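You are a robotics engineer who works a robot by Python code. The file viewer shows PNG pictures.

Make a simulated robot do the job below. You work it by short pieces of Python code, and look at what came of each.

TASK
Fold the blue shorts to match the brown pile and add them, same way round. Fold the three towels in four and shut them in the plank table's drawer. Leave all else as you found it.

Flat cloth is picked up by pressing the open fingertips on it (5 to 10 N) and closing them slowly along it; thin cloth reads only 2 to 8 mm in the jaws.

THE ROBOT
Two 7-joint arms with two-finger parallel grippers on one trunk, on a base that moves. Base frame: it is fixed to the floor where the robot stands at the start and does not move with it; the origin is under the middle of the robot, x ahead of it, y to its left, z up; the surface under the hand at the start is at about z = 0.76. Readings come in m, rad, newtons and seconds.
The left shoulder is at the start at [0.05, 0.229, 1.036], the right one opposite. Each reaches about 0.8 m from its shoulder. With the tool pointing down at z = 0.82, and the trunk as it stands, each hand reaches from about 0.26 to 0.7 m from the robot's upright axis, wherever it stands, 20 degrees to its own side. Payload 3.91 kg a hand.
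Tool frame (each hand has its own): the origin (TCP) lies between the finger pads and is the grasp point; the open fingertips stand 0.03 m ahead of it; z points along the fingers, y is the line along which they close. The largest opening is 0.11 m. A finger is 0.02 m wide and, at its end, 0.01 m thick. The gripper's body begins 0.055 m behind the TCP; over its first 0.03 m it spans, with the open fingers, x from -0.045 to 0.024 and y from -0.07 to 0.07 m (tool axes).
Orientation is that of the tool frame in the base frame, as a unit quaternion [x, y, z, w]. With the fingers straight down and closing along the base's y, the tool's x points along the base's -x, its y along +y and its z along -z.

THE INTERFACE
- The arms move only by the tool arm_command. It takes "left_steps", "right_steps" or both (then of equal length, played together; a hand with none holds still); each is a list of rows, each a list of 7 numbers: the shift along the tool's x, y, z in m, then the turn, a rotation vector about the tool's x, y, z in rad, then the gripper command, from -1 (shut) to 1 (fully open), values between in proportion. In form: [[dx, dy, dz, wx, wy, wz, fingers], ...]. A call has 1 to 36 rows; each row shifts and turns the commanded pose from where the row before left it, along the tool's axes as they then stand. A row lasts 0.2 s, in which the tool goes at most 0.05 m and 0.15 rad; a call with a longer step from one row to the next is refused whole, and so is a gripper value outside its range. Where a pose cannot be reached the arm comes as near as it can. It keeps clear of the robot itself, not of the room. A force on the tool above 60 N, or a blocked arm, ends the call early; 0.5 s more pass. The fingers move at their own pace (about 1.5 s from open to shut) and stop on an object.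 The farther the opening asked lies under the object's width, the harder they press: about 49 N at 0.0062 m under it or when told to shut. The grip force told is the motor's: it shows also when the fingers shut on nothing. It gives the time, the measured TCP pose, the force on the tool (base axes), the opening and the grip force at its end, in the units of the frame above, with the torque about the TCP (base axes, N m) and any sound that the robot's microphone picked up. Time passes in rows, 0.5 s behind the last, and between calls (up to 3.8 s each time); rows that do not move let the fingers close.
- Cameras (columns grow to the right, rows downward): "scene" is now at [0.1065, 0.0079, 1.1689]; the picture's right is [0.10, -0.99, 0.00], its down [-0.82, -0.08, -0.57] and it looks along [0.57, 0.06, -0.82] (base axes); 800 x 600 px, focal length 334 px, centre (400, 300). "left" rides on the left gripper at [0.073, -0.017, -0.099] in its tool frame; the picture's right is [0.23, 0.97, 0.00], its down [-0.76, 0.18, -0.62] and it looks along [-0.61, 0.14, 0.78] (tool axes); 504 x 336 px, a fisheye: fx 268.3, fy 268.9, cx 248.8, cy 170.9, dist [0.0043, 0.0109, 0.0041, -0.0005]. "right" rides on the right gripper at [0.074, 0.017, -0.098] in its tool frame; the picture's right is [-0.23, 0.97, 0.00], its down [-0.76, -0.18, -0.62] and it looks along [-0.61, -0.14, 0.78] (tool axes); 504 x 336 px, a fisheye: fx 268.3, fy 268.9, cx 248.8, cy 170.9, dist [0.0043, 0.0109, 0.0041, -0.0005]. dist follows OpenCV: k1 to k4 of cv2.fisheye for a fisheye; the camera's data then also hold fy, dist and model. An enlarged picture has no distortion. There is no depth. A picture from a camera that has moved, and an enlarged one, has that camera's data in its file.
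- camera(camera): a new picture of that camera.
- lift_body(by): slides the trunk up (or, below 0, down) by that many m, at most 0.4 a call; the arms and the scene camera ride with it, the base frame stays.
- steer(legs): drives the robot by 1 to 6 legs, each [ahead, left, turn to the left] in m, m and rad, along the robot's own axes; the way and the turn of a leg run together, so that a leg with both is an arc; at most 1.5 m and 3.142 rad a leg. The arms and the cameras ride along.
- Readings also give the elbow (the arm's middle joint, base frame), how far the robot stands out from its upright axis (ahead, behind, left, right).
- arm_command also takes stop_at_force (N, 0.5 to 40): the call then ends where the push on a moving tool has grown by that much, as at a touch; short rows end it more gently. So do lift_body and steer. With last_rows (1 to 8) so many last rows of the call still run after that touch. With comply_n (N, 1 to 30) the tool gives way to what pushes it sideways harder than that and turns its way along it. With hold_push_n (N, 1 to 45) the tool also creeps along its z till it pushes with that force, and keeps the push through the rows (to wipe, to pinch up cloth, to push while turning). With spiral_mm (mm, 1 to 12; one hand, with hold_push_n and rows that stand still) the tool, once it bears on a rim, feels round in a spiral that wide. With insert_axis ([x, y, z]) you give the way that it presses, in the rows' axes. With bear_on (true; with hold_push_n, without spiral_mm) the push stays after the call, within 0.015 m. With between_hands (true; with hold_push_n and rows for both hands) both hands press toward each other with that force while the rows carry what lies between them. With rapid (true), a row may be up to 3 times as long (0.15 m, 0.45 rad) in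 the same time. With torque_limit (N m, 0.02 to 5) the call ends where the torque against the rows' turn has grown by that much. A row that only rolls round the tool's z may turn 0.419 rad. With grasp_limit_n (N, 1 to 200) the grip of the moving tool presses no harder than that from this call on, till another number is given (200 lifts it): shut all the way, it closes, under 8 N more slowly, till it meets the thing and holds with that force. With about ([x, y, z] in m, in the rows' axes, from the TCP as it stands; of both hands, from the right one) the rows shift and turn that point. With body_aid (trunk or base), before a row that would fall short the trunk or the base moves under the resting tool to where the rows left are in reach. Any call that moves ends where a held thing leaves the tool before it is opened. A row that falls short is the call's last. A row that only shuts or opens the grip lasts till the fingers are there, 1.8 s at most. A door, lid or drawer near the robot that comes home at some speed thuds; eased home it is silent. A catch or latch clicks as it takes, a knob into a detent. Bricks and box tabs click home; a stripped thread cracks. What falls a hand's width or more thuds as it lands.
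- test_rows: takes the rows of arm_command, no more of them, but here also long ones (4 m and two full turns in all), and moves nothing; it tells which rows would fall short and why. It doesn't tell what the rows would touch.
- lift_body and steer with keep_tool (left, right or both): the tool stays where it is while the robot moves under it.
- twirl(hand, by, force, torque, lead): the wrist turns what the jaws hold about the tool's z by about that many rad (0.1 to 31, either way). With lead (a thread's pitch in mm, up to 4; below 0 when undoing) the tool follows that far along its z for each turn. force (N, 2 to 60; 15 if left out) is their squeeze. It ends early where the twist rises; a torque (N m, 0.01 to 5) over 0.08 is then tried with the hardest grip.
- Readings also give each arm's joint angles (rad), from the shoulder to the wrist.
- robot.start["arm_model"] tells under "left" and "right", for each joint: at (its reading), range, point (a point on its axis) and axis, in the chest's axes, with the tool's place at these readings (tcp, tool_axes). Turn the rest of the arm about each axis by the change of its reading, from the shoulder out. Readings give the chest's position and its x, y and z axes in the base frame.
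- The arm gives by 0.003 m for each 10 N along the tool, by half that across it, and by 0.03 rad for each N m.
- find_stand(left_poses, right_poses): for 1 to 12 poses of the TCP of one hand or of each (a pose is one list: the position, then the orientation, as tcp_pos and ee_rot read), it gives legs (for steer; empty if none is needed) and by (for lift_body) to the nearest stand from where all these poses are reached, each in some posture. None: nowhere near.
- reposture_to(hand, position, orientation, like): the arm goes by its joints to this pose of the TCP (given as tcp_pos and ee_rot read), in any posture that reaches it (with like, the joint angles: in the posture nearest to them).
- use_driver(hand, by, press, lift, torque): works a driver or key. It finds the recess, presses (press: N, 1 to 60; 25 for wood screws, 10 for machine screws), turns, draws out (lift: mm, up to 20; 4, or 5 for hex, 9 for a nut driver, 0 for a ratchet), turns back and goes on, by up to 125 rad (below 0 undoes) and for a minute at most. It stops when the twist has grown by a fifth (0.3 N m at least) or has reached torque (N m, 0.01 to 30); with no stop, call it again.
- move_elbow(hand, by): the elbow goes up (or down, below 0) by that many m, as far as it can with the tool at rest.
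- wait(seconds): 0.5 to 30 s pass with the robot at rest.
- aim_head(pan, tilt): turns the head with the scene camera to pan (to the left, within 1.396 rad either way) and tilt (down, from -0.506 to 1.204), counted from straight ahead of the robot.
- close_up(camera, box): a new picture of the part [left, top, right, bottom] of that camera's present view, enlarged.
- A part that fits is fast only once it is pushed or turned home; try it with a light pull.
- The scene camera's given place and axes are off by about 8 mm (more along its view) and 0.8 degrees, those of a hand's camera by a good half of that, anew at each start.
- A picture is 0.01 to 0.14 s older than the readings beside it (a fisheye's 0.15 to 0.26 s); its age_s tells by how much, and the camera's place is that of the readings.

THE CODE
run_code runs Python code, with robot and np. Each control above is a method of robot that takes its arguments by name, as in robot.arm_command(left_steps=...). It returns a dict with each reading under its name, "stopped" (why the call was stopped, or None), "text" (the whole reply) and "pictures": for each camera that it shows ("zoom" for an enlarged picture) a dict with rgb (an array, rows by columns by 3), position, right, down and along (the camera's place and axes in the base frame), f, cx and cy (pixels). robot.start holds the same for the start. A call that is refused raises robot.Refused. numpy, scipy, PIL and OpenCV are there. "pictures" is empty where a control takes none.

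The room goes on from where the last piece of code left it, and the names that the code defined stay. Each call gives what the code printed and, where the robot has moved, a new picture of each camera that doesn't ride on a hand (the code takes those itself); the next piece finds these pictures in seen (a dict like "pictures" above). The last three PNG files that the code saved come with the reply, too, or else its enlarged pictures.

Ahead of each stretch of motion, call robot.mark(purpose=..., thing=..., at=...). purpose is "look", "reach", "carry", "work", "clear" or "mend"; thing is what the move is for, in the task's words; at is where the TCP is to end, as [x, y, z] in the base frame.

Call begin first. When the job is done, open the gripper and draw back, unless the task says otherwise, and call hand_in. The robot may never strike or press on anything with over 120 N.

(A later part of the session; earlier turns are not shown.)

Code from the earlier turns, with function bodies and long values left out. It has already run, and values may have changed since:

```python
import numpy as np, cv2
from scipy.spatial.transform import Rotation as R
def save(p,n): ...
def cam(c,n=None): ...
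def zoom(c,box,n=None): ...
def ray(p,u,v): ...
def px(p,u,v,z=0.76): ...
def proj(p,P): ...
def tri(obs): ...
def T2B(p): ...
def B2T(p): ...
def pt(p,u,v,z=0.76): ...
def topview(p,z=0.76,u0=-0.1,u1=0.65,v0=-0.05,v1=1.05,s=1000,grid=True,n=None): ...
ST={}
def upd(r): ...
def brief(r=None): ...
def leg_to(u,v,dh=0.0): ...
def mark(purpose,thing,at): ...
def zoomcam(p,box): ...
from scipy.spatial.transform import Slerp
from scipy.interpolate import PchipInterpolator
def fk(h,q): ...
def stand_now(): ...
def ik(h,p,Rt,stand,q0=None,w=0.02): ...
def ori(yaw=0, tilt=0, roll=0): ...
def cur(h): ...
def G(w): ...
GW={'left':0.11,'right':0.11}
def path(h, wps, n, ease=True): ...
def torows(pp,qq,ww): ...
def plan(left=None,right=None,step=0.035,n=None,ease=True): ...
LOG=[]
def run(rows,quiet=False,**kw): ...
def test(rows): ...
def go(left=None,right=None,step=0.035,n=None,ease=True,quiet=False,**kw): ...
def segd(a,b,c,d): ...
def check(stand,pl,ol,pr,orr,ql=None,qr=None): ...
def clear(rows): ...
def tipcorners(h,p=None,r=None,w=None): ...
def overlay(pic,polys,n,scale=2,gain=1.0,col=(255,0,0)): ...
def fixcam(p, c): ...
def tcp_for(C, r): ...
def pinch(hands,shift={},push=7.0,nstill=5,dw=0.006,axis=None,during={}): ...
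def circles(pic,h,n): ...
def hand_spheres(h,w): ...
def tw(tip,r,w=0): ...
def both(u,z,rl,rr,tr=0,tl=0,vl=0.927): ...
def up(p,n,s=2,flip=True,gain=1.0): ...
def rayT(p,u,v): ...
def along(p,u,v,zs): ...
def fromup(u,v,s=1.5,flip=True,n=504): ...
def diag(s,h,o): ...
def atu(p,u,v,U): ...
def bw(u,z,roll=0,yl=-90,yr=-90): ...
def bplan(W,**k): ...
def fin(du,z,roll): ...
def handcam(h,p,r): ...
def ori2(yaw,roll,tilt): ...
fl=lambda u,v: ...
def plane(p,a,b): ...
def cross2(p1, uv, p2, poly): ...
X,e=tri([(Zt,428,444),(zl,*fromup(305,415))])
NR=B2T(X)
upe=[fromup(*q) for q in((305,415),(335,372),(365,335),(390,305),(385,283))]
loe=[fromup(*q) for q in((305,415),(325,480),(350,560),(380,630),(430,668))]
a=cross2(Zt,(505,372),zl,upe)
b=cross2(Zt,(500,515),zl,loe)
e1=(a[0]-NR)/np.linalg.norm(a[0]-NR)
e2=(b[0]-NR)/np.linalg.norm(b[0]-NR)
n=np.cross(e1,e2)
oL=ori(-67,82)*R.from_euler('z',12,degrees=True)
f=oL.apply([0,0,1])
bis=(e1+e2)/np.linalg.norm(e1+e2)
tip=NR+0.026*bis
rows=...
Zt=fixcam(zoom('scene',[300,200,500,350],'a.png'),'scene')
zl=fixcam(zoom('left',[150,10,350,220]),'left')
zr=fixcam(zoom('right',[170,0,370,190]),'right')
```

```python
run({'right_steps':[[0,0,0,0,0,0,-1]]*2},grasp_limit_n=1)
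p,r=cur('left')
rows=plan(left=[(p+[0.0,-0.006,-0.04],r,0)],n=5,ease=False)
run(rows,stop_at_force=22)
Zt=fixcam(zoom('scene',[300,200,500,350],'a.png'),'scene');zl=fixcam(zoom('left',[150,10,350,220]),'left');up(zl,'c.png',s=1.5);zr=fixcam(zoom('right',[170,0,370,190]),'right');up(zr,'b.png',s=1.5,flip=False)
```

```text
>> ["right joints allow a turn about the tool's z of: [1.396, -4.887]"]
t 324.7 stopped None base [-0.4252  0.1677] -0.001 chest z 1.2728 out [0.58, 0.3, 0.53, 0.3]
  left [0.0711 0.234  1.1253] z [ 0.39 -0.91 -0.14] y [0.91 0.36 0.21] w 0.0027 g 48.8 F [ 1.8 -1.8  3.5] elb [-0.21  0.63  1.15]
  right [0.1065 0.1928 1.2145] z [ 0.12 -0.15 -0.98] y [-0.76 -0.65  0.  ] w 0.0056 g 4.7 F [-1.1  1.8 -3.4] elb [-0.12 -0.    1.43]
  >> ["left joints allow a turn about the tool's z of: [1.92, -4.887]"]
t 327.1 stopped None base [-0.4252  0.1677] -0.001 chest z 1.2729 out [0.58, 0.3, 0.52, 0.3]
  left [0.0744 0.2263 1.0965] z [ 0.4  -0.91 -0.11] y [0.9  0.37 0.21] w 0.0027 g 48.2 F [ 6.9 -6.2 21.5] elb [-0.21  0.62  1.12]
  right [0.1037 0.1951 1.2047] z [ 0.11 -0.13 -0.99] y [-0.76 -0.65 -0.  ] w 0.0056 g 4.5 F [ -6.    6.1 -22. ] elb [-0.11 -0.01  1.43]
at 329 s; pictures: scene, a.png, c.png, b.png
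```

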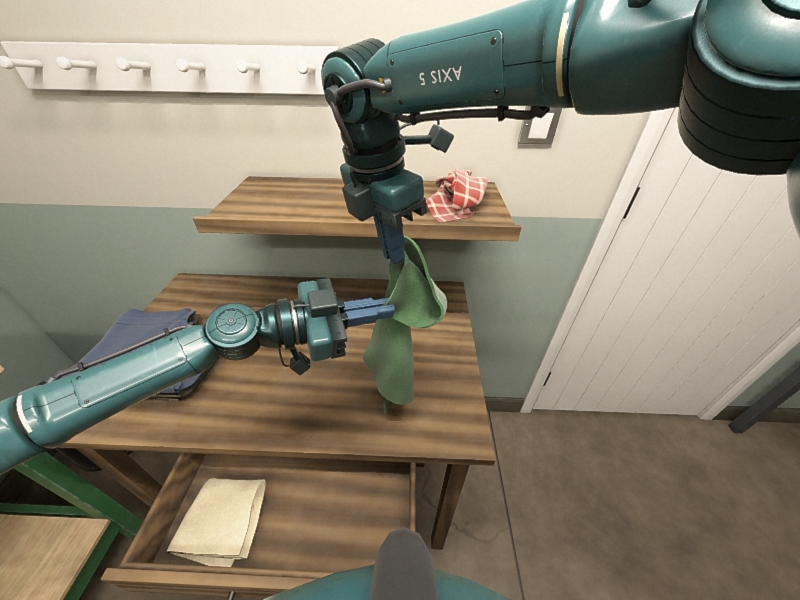

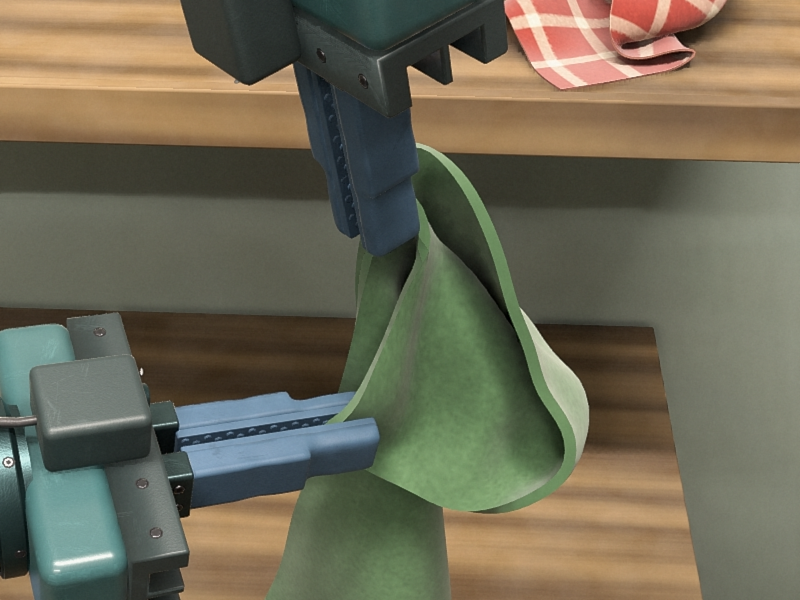

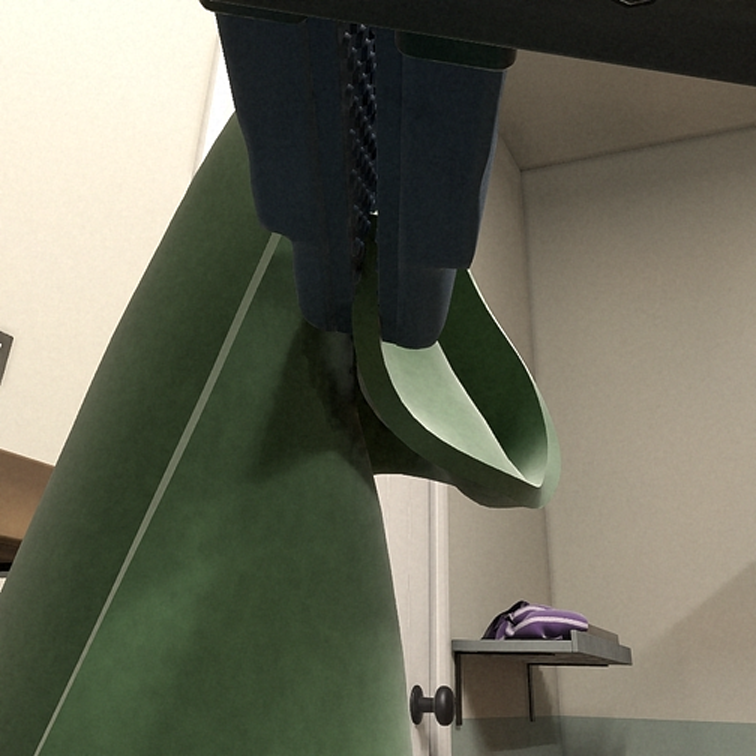

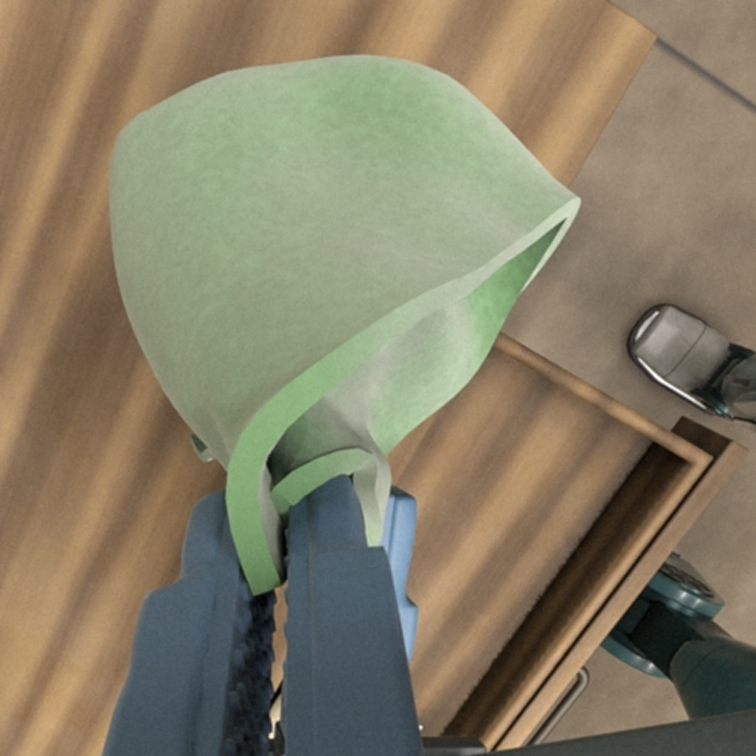

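```python
mark('mend','green towel, hang from one corner',[0.10,0.29,1.27])
pl,rl=cur('left');pr,rr_=cur('right')
r1=plan(left=[(pl+[0,0.004,0.06],rl,0),(pl+[0.0,0.012,0.125],rl,0)],right=[(pr+[0,0,0.005],rr_,0),(pr+[0,0,0.05],rr_,0)],step=0.025);clear(r1)
if 'every row' in test(r1):
    run(r1)
    pl,rl=cur('left');pr,rr_=cur('right')
    run({'right_steps':[[0,0,0,0,0,0,G(0.03)]]},grasp_limit_n=200)
    r2=plan(right=[(pr+[0.008,-0.03,0.025],rr_,0.04),([0.12,0.07,1.22],ori(160,-15),0.04),tw([0.10,0.08,1.06],ori(215,-35),0.04),tw([0.10,0.12,1.02],ori(258,-68),0.04)],
            left=[(pl+[0,0.01,0.005],rl,0),tw([0.10,0.28,1.245],ori(-75,40)),tw([0.11,0.29,1.25],ori(-85,5))],step=0.042);clear(r2)
    if 'every row' in test(r2):
        run(r2)
        brief(robot.wait(seconds=1.0))
    Zh=fixcam(zoom('scene',[210,180,510,440],'a.png'),'scene');L11=fixcam(cam('left'),'left');up(L11,'b.png',s=1.5,flip=False);R11=fixcam(cam('right'),'right');up(R11,'c.png',s=1.5,flip=False)
```

```text
left {} lowest tip 1.097
right {} lowest tip 1.180
test 6 rows: every row is in reach
  >> ["left joints allow a turn about the tool's z of: [2.269, -4.538]", "right joints allow a turn about the tool's z of: [1.396, -4.712]"]
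t 330.9 stopped None base [-0.4252  0.1677] -0.001 chest z 1.2733 out [0.58, 0.3, 0.54, 0.3]
  left [0.0729 0.2373 1.2094] z [ 0.39 -0.91 -0.14] y [0.91 0.36 0.21] w 0.0027 g 49.5 F [0.4 0.4 0. ] elb [-0.19  0.64  1.21]
  right [0.1066 0.1931 1.2652] z [ 0.13 -0.15 -0.98] y [-0.76 -0.65  0.  ] w 0.0056 g 4.5 F [ 0.2 -0.3 -0.6] elb [-0.13  0.    1.45]
  >> ["right joints allow a turn about the tool's z of: [1.396, -4.712]"]
t 332.1 stopped None base [-0.4252  0.1677] -0.001 chest z 1.2733 out [0.58, 0.3, 0.54, 0.3]
  left [0.073  0.2374 1.2095] z [ 0.39 -0.91 -0.14] y [0.91 0.36 0.21] w 0.0027 g 49.2 F [ 0.4  0.3 -0.3] elb [-0.19  0.64  1.21]
  right [0.1065 0.1929 1.2653] z [ 0.13 -0.15 -0.98] y [-0.76 -0.65  0.  ] w 0.0295 g 0.1 F [ 0.2 -0.3 -0.2] elb [-0.13  0.    1.45]
left {} lowest tip 1.199
right {} lowest tip 1.011
test 22 rows: every row is in reach
  >> ["left joints allow a turn about the tool's z of: [2.269, -4.014]", "right joints allow a turn about the tool's z of: [5.411, -1.92]"]
t 337.7 stopped None base [-0.4252  0.1678] -0.001 chest z 1.2765 out [0.59, 0.3, 0.4, 0.5]
  left [0.1099 0.2928 1.2795] z [ 0.   -0.09 -1.  ] y [ 1.    0.09 -0.  ] w 0.0025 g 48.7 F [ 0.4  0.6 -0.6] elb [-0.11  0.5   1.39]
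  right [0.0945 0.0935 1.0322] z [ 0.19  0.91 -0.37] y [ 0.98 -0.2  -0.  ] w 0.0396 g 0.0 F [-0.3 -1.  -1.8] elb [-0.17 -0.26  1.16]
t 339.0 stopped None base [-0.4252  0.1677] -0.001 chest z 1.2765 out [0.59, 0.3, 0.4, 0.5]
  left [0.1101 0.2926 1.2802] z [ 0.   -0.09 -1.  ] y [ 1.    0.09 -0.  ] w 0.0025 g 49.1 F [ 0.2  0.3 -0.3] elb [-0.11  0.5   1.39]
  right [0.0945 0.0933 1.0322] z [ 0.19  0.91 -0.38] y [ 0.98 -0.21 -0.  ] w 0.0396 g 0.0 F [-0.4 -0.7 -1.4] elb [-0.17 -0.26  1.16]
at 342 s; pictures: scene, a.png, b.png, c.png
```

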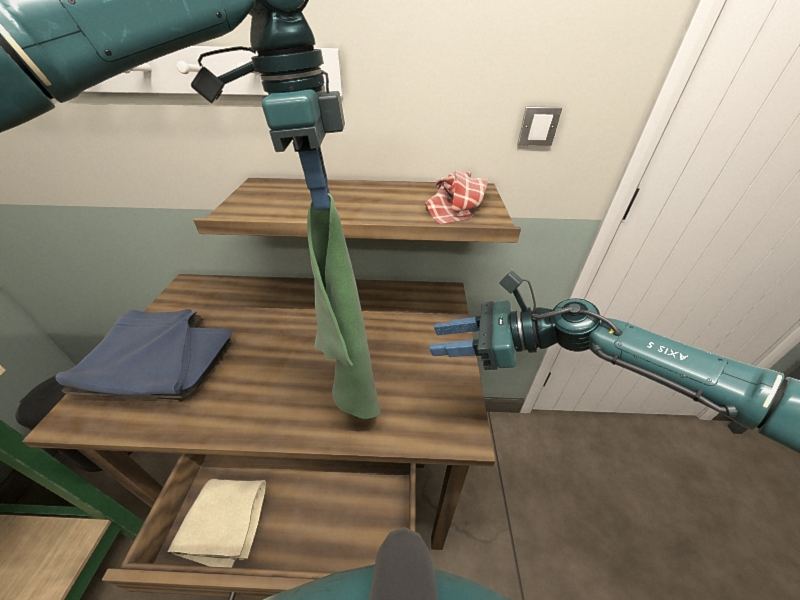

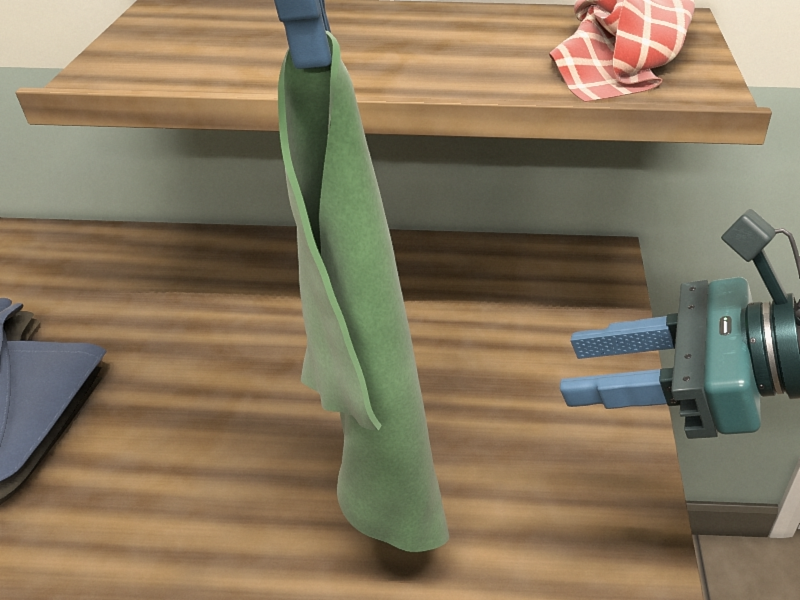

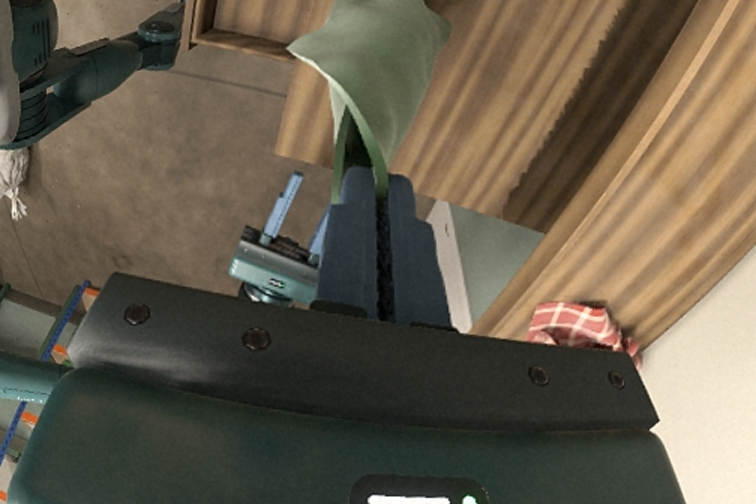

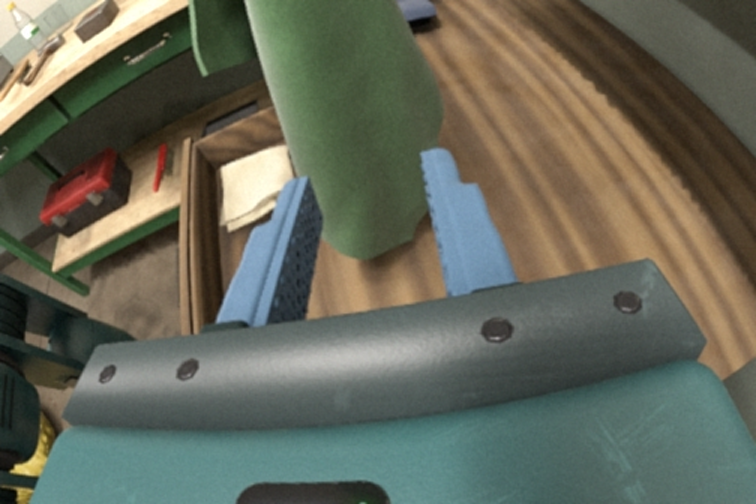

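```python
print(cur('left')); print(cur('right'))
```

```text
(array([0.1101, 0.2926, 1.2802]), Rotation.from_matrix(array([[-0.0858,  0.9963,  0.0049],
                            [ 0.9922,  0.0858, -0.0903],
                            [-0.0904, -0.0029, -0.9959]])))
(array([0.0945, 0.0933, 1.0322]), Rotation.from_matrix(array([[ 0.08  ,  0.9783,  0.1912],
                            [ 0.3679, -0.2072,  0.9065],
                            [ 0.9264, -0.0022, -0.3765]])))
at 342 s; pictures: none, as the robot has not moved
```

```python
S=fixcam(cam('scene','s.png'),'scene')
L12=fixcam(cam('left'),'left'); R12=fixcam(cam('right'),'right')
print(L12['rgb'].shape)
up(R12,'r.png',2,False); up(L12,'l.png',2,False)
```

```text
(336, 504, 3)
at 344 s; pictures: s.png, r.png, l.png
```

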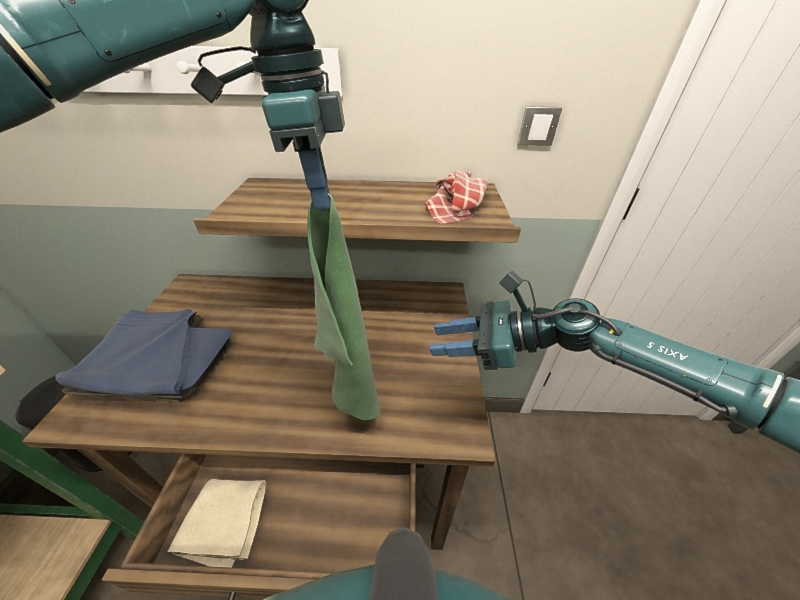

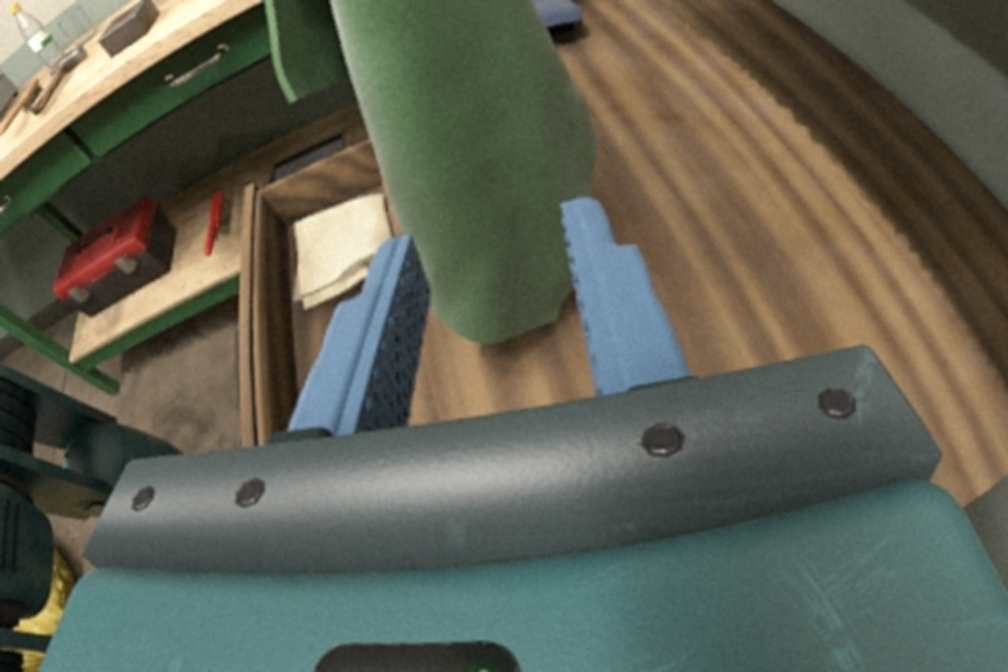

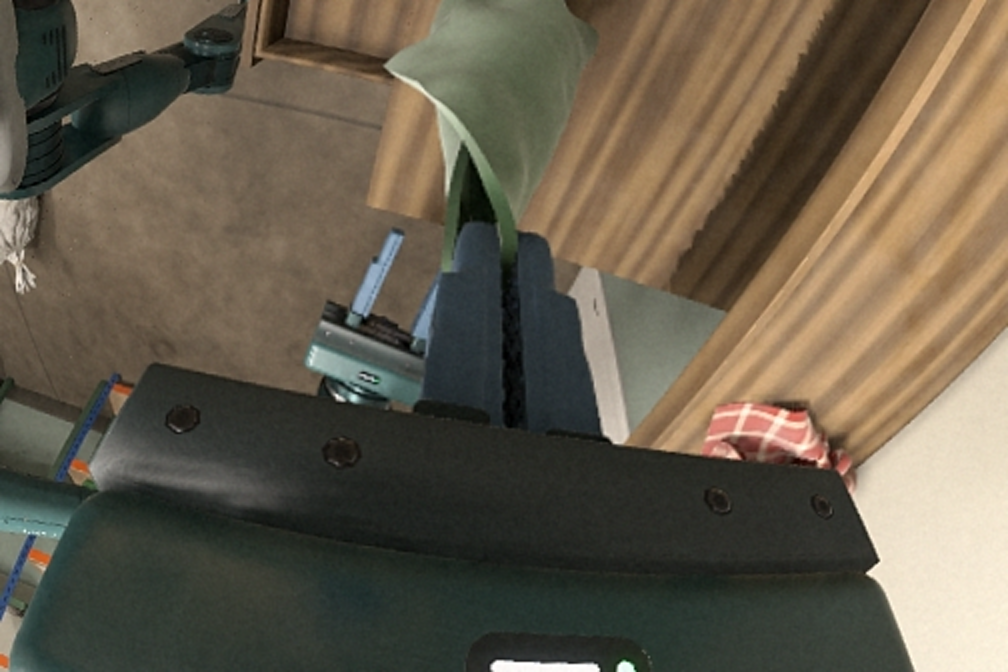

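```python
Z=fixcam(zoom('scene',[250,200,450,440],'z.png'),'scene')
print(Z['rgb'].shape,Z['f'])
ZL=fixcam(zoom('left',[150,0,330,140],'zl.png'),'left'); ZR=fixcam(zoom('right',[110,0,250,100],'zr.png'),'right')
print(ZL['rgb'].shape, ZR['rgb'].shape)
```

```text
(600, 800, 3) 834.3
(504, 504, 3) (504, 504, 3)
at 344 s; pictures: z.png, zl.png, zr.png
```

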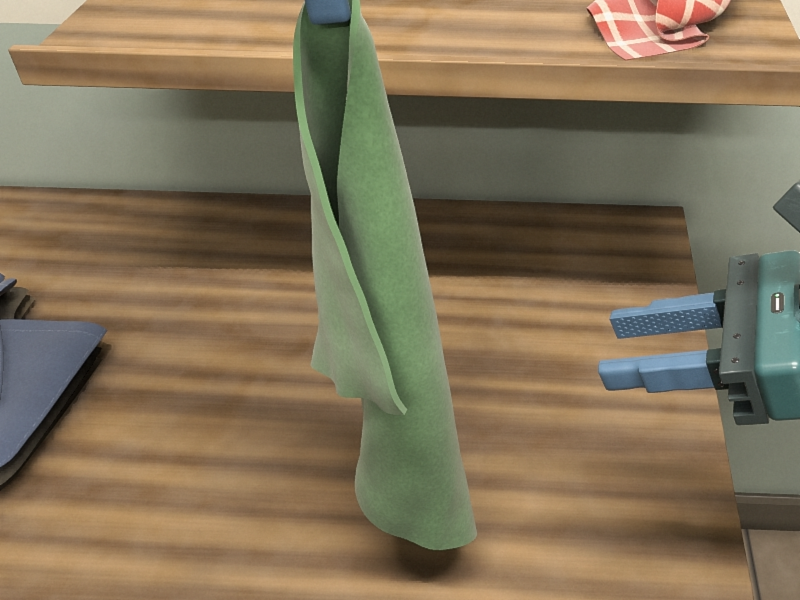

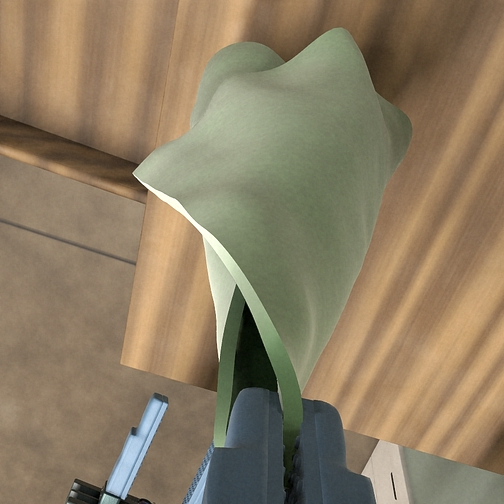

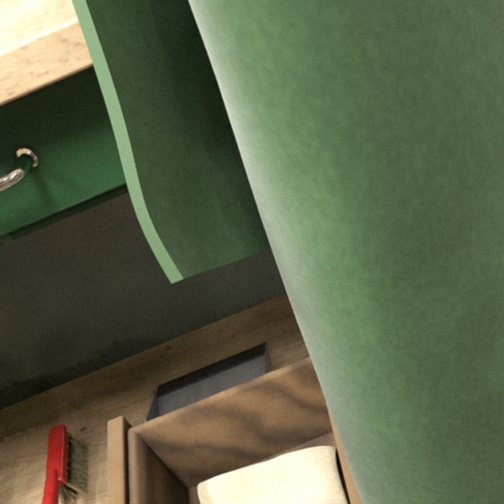

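```python
X,e=tri([(Z,404,413),(ZL,134,175),(ZR,177,280)]); C=B2T(X); print(C,e)
for ob in ([(Z,404,413),(ZR,177,280)],[(ZL,134,175),(ZR,177,280)],[(Z,404,413),(ZL,134,175)]):
    X,e=tri(ob); print(B2T(X),e)
polyZ=[(404,411),(390,385),(378,350),(362,310),(345,260),(325,205),(308,150),(298,100),(297,50)]
print('top edge')
for uv in [(160,250),(140,205),(120,130),(100,65),(83,10)]:
    print(cross2(ZR,uv,Z,polyZ))
print('bottom edge')
polyZ2=[(402,414),(385,413),(372,404),(362,398),(338,397),(333,380),(312,367)]
for uv in [(200,273),(230,262),(265,252)]:
    print(cross2(ZR,uv,Z,polyZ2))
polyL=[(134,174),(145,158),(165,143),(185,136),(200,125),(215,100),(240,78),(280,65),(310,42),(338,27),(360,50)]
for uv in polyZ2[1:]:
    print(uv,cross2(Z,uv,ZL,polyL))
print('cone silhouette near side (right cam)')
for uv in [(200,20),(240,150),(275,260),(310,370)]:
    o,d=ray(ZR,*uv); 
    print(B2T(o), B2T(o+d*0.2), B2T(o+d*0.25))
```

```text
[0.0355 0.2604 1.0137] [0.0019, 0.0028, 0.0024]
[0.0373 0.2624 1.0115] [0.0006, 0.0006]
[0.0354 0.2589 1.0132] [0.0023, 0.0023]
[0.0334 0.2607 1.0179] [0.0009, 0.0009]
top edge
(array([0.0371, 0.2638, 1.0198]), 0.0001)
(array([0.0384, 0.2676, 1.0309]), 0.0001)
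(array([0.0438, 0.2729, 1.0467]), 0.0001)
(array([0.0473, 0.2761, 1.0594]), 0.0002)
(array([0.0501, 0.2792, 1.0693]), 0.0001)
bottom edge
(array([0.042 , 0.2709, 1.0057]), 0.0)
(array([0.0501, 0.2818, 0.9995]), 0.0)
(array([0.0605, 0.2909, 0.9932]), 0.0)
(385, 413) (array([0.0538, 0.2797, 0.9913]), 0.0)
(372, 404) (array([0.0605, 0.2895, 0.992 ]), 0.0001)
(362, 398) (array([0.0633, 0.2967, 0.9945]), 0.0)
(338, 397) (array([0.0988, 0.3264, 0.9523]), 0.0)
(333, 380) (array([0.0961, 0.3265, 0.9741]), 0.0)
(312, 367) (array([0.1138, 0.3454, 0.9685]), 0.0015)
cone silhouette near side (right cam)
[0.0983 0.028  1.1374] [0.0809 0.2182 1.0781] [0.0765 0.2657 1.0632]
[0.0983 0.028  1.1374] [0.0775 0.2106 1.0586] [0.0723 0.2563 1.0388]
[0.0983 0.028  1.1374] [0.0746 0.2011 1.04  ] [0.0687 0.2443 1.0157]
[0.0983 0.028  1.1374] [0.0717 0.1878 1.0202] [0.065  0.2278 0.9908]
at 344 s; pictures: none, as the robot has not moved
```

```python
C=np.array([0.0362,0.261,1.013]); eT=np.array([0.23,0.30,0.93]); eT/=np.linalg.norm(eT)
oG=ori(232,-70); f=oG.apply([0,0,1]); ny=oG.apply([0,1,0]); print(f,ny,f@eT)
tipG=C+0.023*f+0.014*eT-0.002*ny
rows=plan(right=[tw(tipG-0.05*f,oG,0.034)],step=0.03); clear(rows); test(rows)
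rows=plan(right=[tw(tipG-0.05*f,oG,0.034),tw(tipG,oG,0.034)],step=0.03); clear(rows); test(rows)
print(LOG[-1])
print([j['range'] for j in robot.start['arm_model']['left']['joints']] if 'joints' in robot.start['arm_model']['left'] else robot.start['arm_model']['left'].keys())
```

```text
[ 0.5785  0.7405 -0.342 ] [ 0.788  -0.6157  0.    ] 0.03698615338730375
right {} lowest tip 1.013
test 6 rows: every row is in reach
right {} lowest tip 1.009
test 7 rows: every row is in reach
time: 337.7
left_tcp_pos: [0.5378, -0.0852, 1.2795]
left_ee_rot: [0.798, 0.6, -0.037, 0.025]
left_wrist_force: [0.6, 0.4, -0.6]
left_ft_torque: [-0.08, 0.06, 0.07]
left_width: 0.0025
left_gripper_force: 48.7
left_joint angles: [1.965, 0.415, -1.6, 1.187, 1.922, -1.756, -0.667]
left_elbow: [0.4128, 0.19, 1.388]
right_tcp_pos: [0.4518, -0.2657, 1.0322]
right_ee_rot: [0.728, 0.396, 0.491, -0.268]
right_wrist_force: [-0.6, -0.8, -1.8]
right_ft_torque: [0.23, -0.15, 0.0]
right_width: 0.0396
right_gripper_force: 0.0
right_joint angles: [1.042, 0.777, -1.349, 1.527, -0.784, 0.639, -1.33]
right_elbow: [0.075, -0.5032, 1.162]
left joints allow a turn about the tool's z of: [2.269, -4.014]
right joints allow a turn about the tool's z of: [5.411, -1.92]
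trunk travel left (down, up): [-0.493, 0.01]
robot x, y, heading: [-0.0065, -0.0097, -0.368]
stands out: [0.59, 0.3, 0.4, 0.5]
chest position: [-0.0059, -0.0075, 1.2765]
chest axes: [[0.9321, -0.3622, -0.0001], [0.3622, 0.9321, -0.0001], [0.0001, 0.0001, 1.0]]
head pan, tilt: [0.052, 0.7]
dict_keys(['at', 'range', 'point', 'axis', 'slides', 'tcp', 'tool_axes'])
at 344 s; pictures: scene
```

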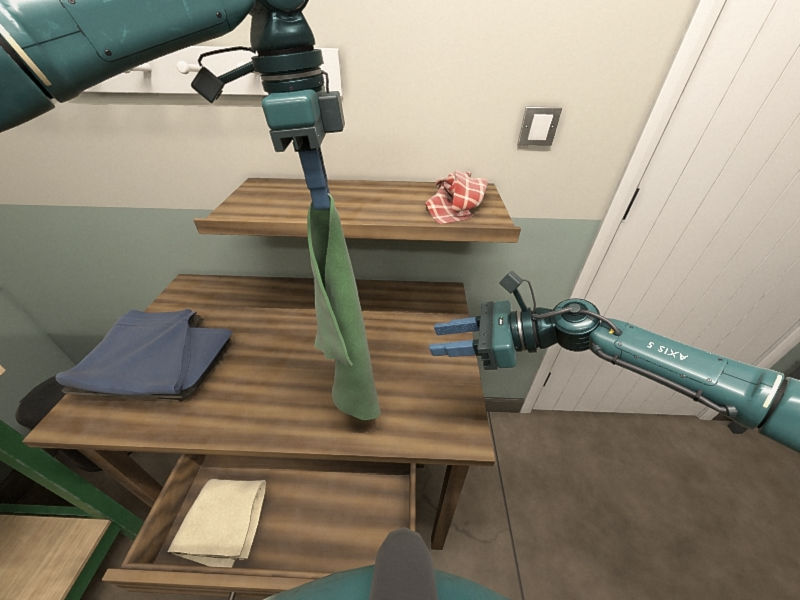

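```python
mark('reach','green towel',tipG-0.03*f)
rows=plan(right=[tw(tipG-0.045*f,oG,0.034)],step=0.03); r=run(rows)
R13=fixcam(cam('right'),'right'); L13=fixcam(cam('left'),'left')
Z2=fixcam(zoom('scene',[280,280,440,400],'z.png'),'scene')
ZR2=fixcam(zoom('right',[150,20,350,220],'zr.png'),'right'); ZL2=fixcam(zoom('left',[120,0,300,140],'zl.png'),'left')
```

```text
>> ["right joints allow a turn about the tool's z of: [5.411, -2.443]"]
t 345.7 stopped None base [-0.4252  0.1677] -0.001 chest z 1.2734 out [0.59, 0.3, 0.4, 0.38]
  left [0.1102 0.2924 1.2802] z [ 0.   -0.09 -1.  ] y [ 1.    0.09 -0.  ] w 0.0025 g 48.8 F [ 0.3  0.6 -0.8] elb [-0.11  0.5   1.39]
  right [0.0076 0.2282 1.0431] z [ 0.58  0.74 -0.34] y [ 0.79 -0.61 -0.  ] w 0.0336 g 0.0 F [ 0.3 -1.  -0.6] elb [-0.08 -0.15  1.29]
at 346 s; pictures: scene, z.png, zr.png, zl.png
```

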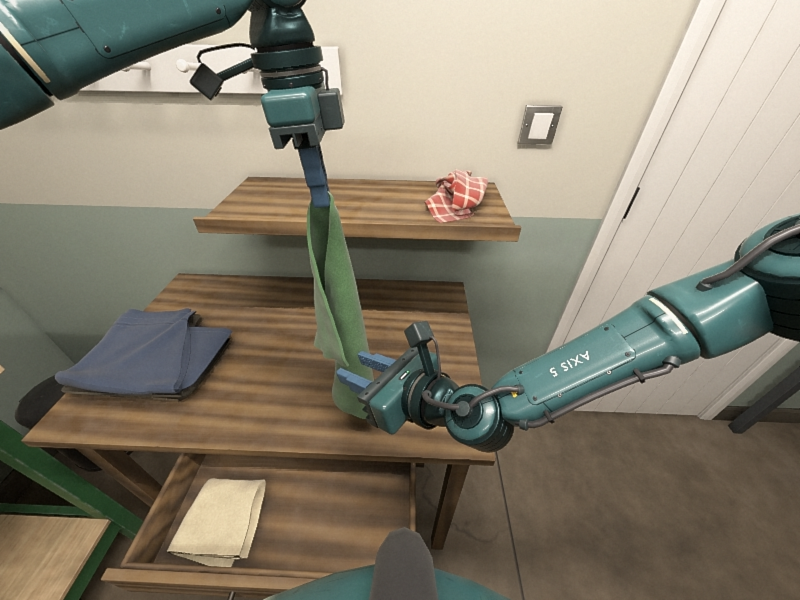

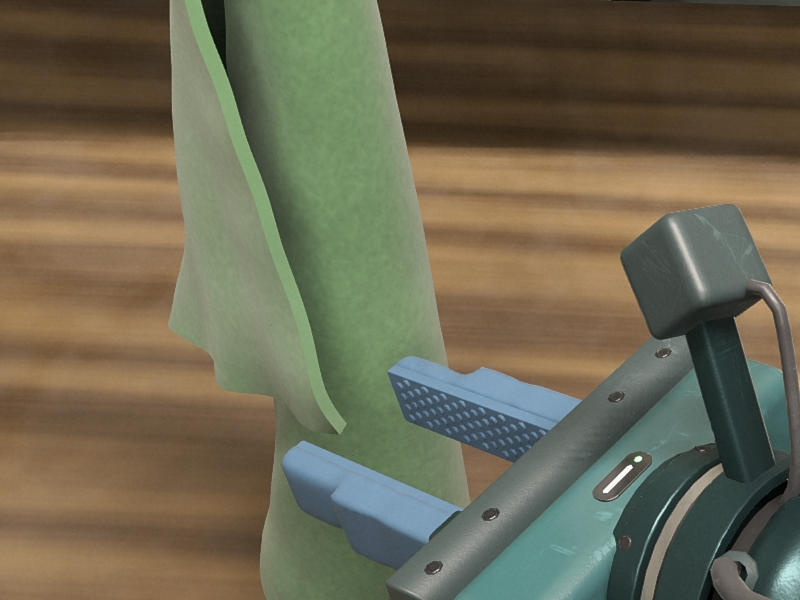

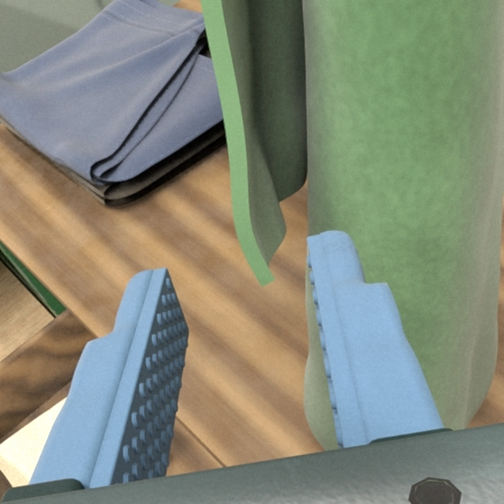

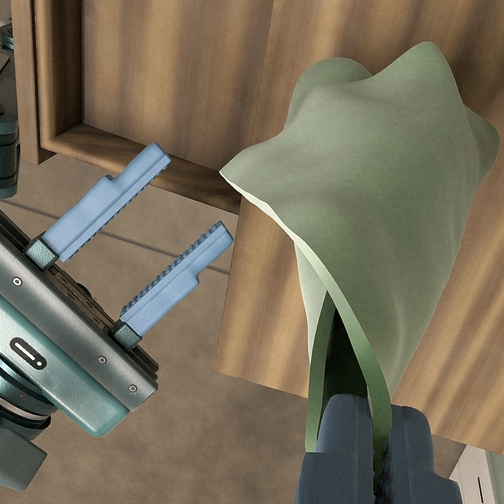

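```python
def T3(a,b,c): 
    X,e=tri([(Z2,*a),(ZR2,*b),(ZL2,*c)]); return B2T(X),e
Cc,e=T3((341,431),(268,284),(220,172)); print(Cc,e)
a,e=T3((303,441),(166,268),(169,160)); print(a,e)
b,e=T3((388,372),(307,237),(221,221)); print(b,e)
p,rr=cur('right')
for q in (Cc,a,b): print(rr.inv().apply(q-p))
print(rr.inv().apply(eT), rr.inv().apply([0.56,0.69,-0.46]))
```

```text
[0.0325 0.2642 1.0143] [0.0028, 0.0058, 0.0039]
[0.0102 0.2702 1.038 ] [0.0027, 0.0039, 0.0024]
[0.0388 0.2489 1.0373] [0.0029, 0.0052, 0.0028]
[-0.0123 -0.0025  0.0508]
[ 0.0069 -0.0238  0.0344]
[0.0066 0.0119 0.0354]
[ 0.9992 -0.0058  0.0404] [-0.1318  0.0189  0.9918]
at 346 s; pictures: none, as the robot has not moved
```

```python
p,rr=cur('right'); tgt=p+rr.apply([0.003,0.0005,0.041])
mark('reach','green towel',tgt)
rows=plan(right=[(tgt,rr,0.030)],n=3); rows['right_steps']+= [[0,0,0,0,0,0,-1]]
r=run(rows)
Z2=fixcam(zoom('scene',[280,280,440,400],'z.png'),'scene')
ZR2=fixcam(zoom('right',[150,20,350,220],'zr.png'),'right'); ZL2=fixcam(zoom('left',[120,0,300,140],'zl.png'),'left')
```

```text
>> ["right joints allow a turn about the tool's z of: [5.061, -2.443]"]
t 348.0 stopped None base [-0.4252  0.1677] -0.001 chest z 1.2734 out [0.59, 0.3, 0.4, 0.35]
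  left [0.1101 0.2926 1.2802] z [ 0.   -0.09 -1.  ] y [ 1.    0.09 -0.  ] w 0.0025 g 49.4 F [ 0.2  0.4 -1. ] elb [-0.11  0.5   1.39]
  right [0.0326 0.2592 1.0325] z [ 0.58  0.74 -0.34] y [ 0.79 -0.61 -0.  ] w 0.0027 g 49.4 F [ 0.5 -0.9 -0.9] elb [-0.07 -0.12  1.28]
at 350 s; pictures: scene, z.png, zr.png, zl.png
```

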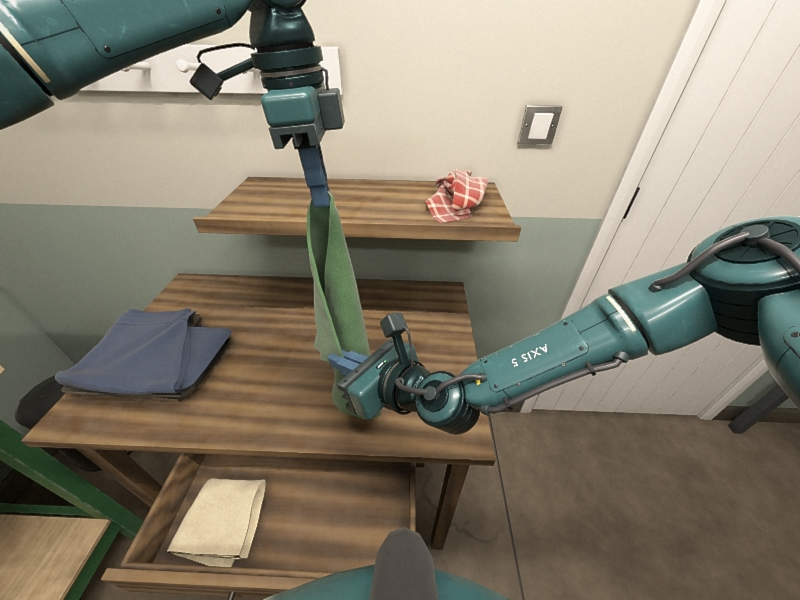

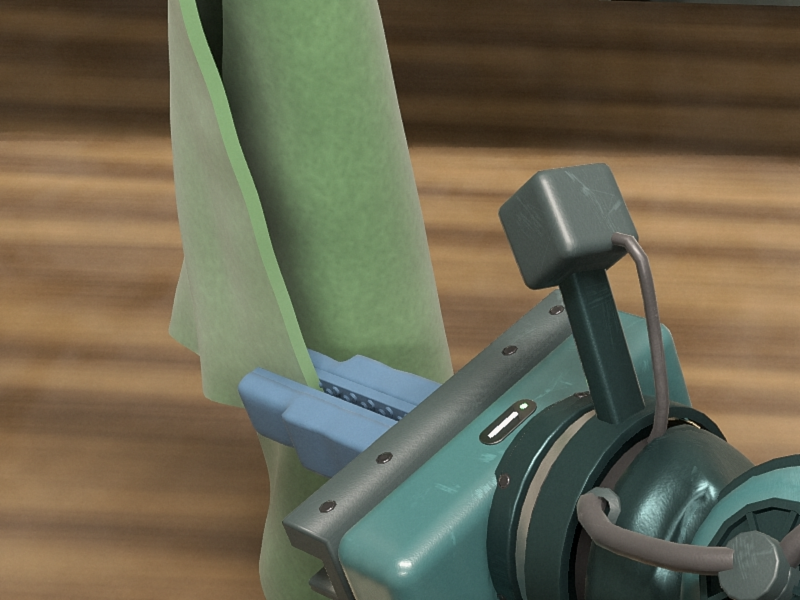

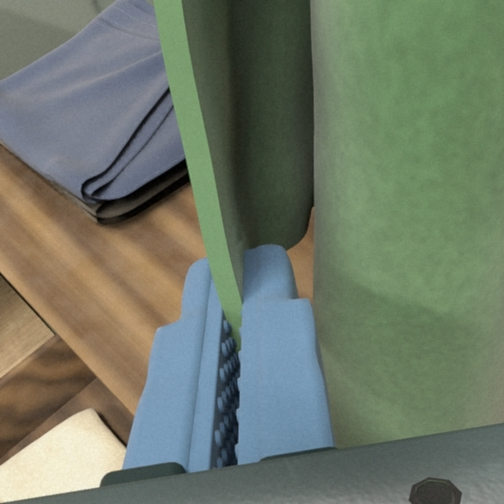

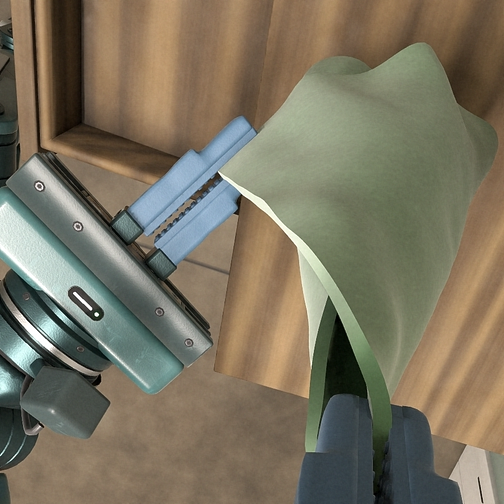

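```python
offL=np.array([0,0,0.004]); offR=np.array([-0.014,0,0.006])
def cw(c,r,off,w=0): return (np.array(c,float)-r.apply(off),r,w)
def corners():
    a,ra=cur('left'); b,rb=cur('right'); return a+ra.apply(offL), b+rb.apply(offR)
def both(WL,WR,n,ease=True):
    # waypoints evenly spaced in time, the same for both hands
    out={}
    for h,W in (('left',WL),('right',WR)):
        p0,r0=cur(h); P=np.array([p0]+[w[0] for w in W]); Q=R.concatenate([r0]+[w[1] for w in W]); Wd=[GW[h]]+[w[2] for w in W]
        s=np.linspace(0,1,len(P)); t=np.arange(n+1)/n
        if ease: t=np.clip(0.55*t+0.45*(t*t*(3-2*t)),0,1)
        pp=PchipInterpolator(s,P)(t) if len(P)>2 else P[0]+t[:,None]*(P[1]-P[0])
        out[h]=(pp,Slerp(s,Q)(t),np.interp(t,s,Wd))
    rows={h+'_steps':torows(*v) for h,v in out.items()}
    cl=out['left'][0]+out['left'][1].apply(offL); cr=out['right'][0]+out['right'][1].apply(offR)
    print('spacing',np.linalg.norm(cl-cr,axis=1).round(3)); print('max step',max(np.linalg.norm(r[:3]) for v in rows.values() for r in v),max(np.linalg.norm(r[3:6]) for v in rows.values() for r in v))
    return rows
print(corners())
WL=[cw((0.12,0.325,1.255),ori(-28,-3),offL),cw((0.135,0.365,1.205),ori(30,-18),offL),cw((0.15,0.39,1.125),ori(88,-40),offL)]
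WR=[cw((0.06,0.215,1.035),ori(245,-58),offR),cw((0.11,0.155,1.07),ori(258,-35),offR),cw((0.15,0.13,1.125),ori(270,-4),offR)]
rows=both(WL,WR,29); clear(rows); test(rows)
```

```text
(array([0.1102, 0.2922, 1.2762]), array([0.0332, 0.26  , 1.0173]))
spacing [0.272 0.271 0.27  0.269 0.267 0.266 0.263 0.261 0.259 0.256 0.254 0.252
 0.251 0.25  0.249 0.25  0.25  0.251 0.251 0.251 0.25  0.251 0.251 0.252
 0.253 0.254 0.256 0.257 0.259 0.26 ]
max step 0.01143668004924689 0.13211168470607423
left {'shelf': (0.116, 28), 'lip': (0.11, 28)} lowest tip 1.099
right {'shelf': (0.134, 26), 'lip': (0.125, 28)} lowest tip 1.013
test 29 rows: every row is in reach
at 352 s; pictures: scene
```

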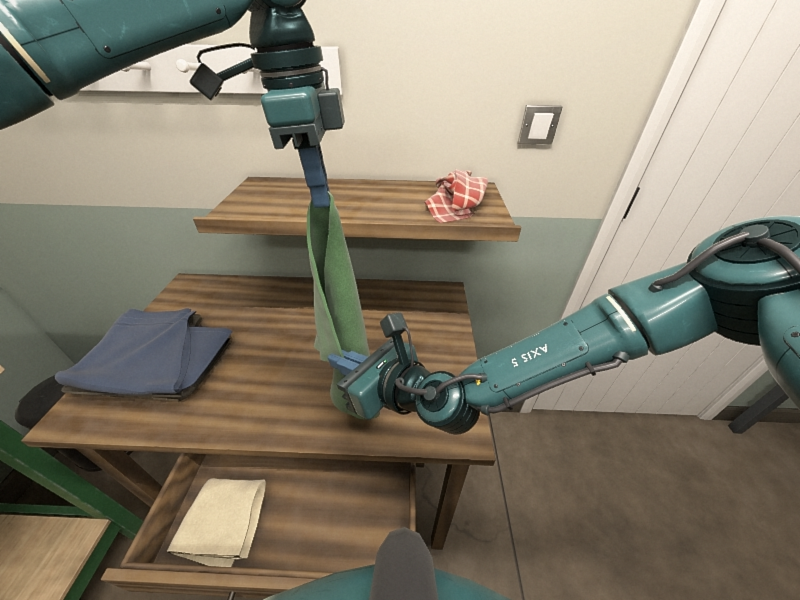

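```python
mark('work','green towel',WR[-1][0])
r=run(rows); print(corners())
Z3=fixcam(zoom('scene',[200,170,560,440],'z.png'),'scene')
L14=fixcam(cam('left'),'left'); R14=fixcam(cam('right'),'right'); up(L14,'l.png',1.5,False); up(R14,'r.png',1.5,False)
```

```text
>> ["left joints allow a turn about the tool's z of: [4.887, -1.396]", "right joints allow a turn about the tool's z of: [4.014, -2.269]"]
t 358.1 stopped None base [-0.4252  0.1678] -0.001 chest z 1.2728 out [0.64, 0.3, 0.49, 0.3]
  left [0.1504 0.3933 1.1281] z [-0.02 -0.64 -0.77] y [-1.    0.04  0.  ] w 0.0025 g 48.9 F [-0.1  0.5 -0.1] elb [-0.13  0.59  1.3 ]
  right [0.1492 0.1438 1.1324] z [ 0.    0.06 -1.  ] y [1. 0. 0.] w 0.0027 g 49.3 F [-0.   0.1 -0.9] elb [-0.08 -0.05  1.38]
(array([0.1503, 0.3907, 1.125 ]), array([0.1492, 0.1302, 1.1255]))
at 359 s; pictures: scene, z.png, l.png, r.png
```

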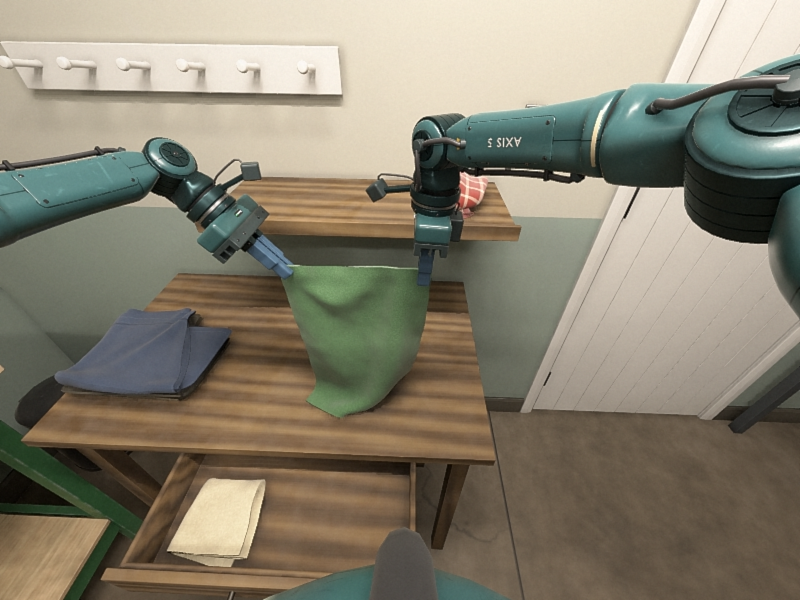

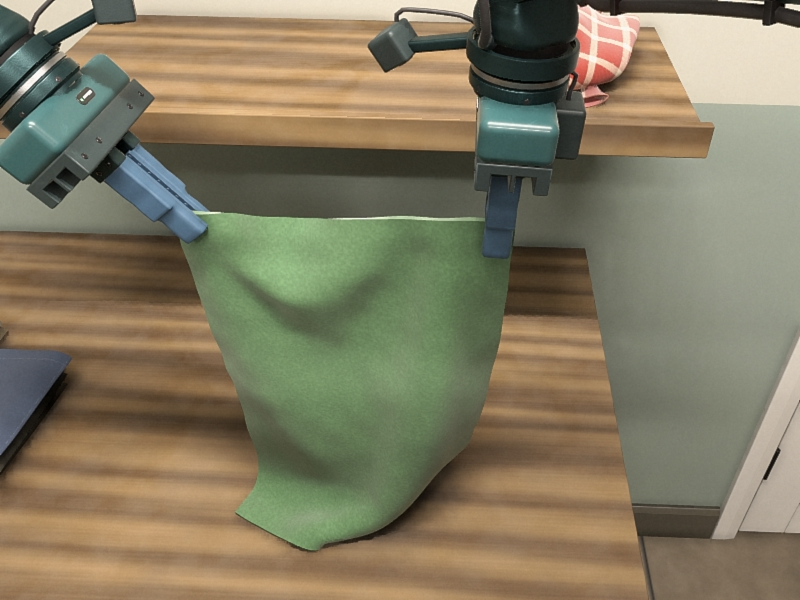

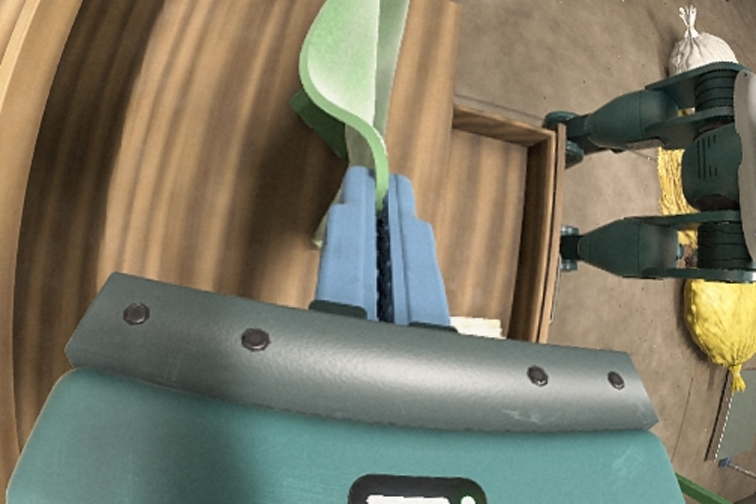

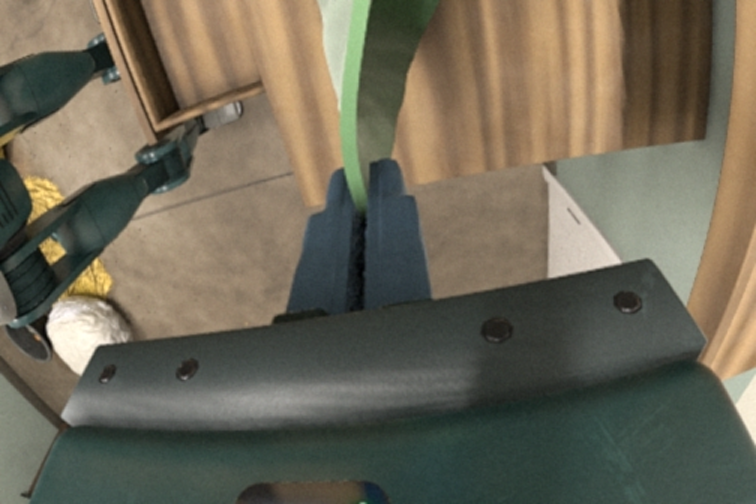

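```python
for uv in [(237,513),(310,550),(330,545),(380,532),(470,440)]:
    print(uv,pt(Z3,*uv,0.766), atu(Z3,*uv,0.15))
for uv in [(185,243),(215,315),(245,420),(259,470),(510,258),(500,340),(483,410)]:
    print(uv,atu(Z3,*uv,0.15))
ZL3=fixcam(zoom('left',[160,0,320,180],'zl.png'),'left')
polyZ=[(205,212),(240,213),(280,216),(330,219),(380,218),(430,217),(484,219)]
for uv in [(380,190),(375,150),(350,120),(315,95),(303,65),(310,30),(328,3)]:
    print(cross2(L14,(uv[0]/1.5,uv[1]/1.5),Z3,polyZ))
```

```text
(237, 513) [0.127 0.4   0.766] [0.15   0.4121 0.7306]
(310, 550) [0.0889 0.3179 0.766 ] [0.15   0.3402 0.6629]
(330, 545) [0.0952 0.2992 0.766 ] [0.15   0.3163 0.6749]
(380, 532) [0.1118 0.2514 0.766 ] [0.15   0.2585 0.705 ]
(470, 440) [0.2322 0.1628 0.766 ] [0.15   0.1646 0.8677]
(185, 243) [0.15   0.3901 1.0911]
(215, 315) [0.15   0.3809 1.0175]
(245, 420) [0.15   0.3777 0.885 ]
(259, 470) [0.15   0.3762 0.8083]
(510, 258) [0.15   0.1403 1.086 ]
(500, 340) [0.15   0.1432 0.9997]
(483, 410) [0.15   0.1539 0.9111]
(array([0.1502, 0.3717, 1.1191]), 0.0027)
(array([0.1525, 0.3606, 1.1186]), 0.0001)
(array([0.1624, 0.3488, 1.1119]), 0.0001)
(array([0.1775, 0.3364, 1.1007]), 0.0)
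(array([0.1854, 0.3208, 1.0944]), 0.0001)
(array([0.1861, 0.3018, 1.0931]), 0.0001)
(array([0.1807, 0.2879, 1.0964]), 0.0)
at 359 s; pictures: zl.png
```

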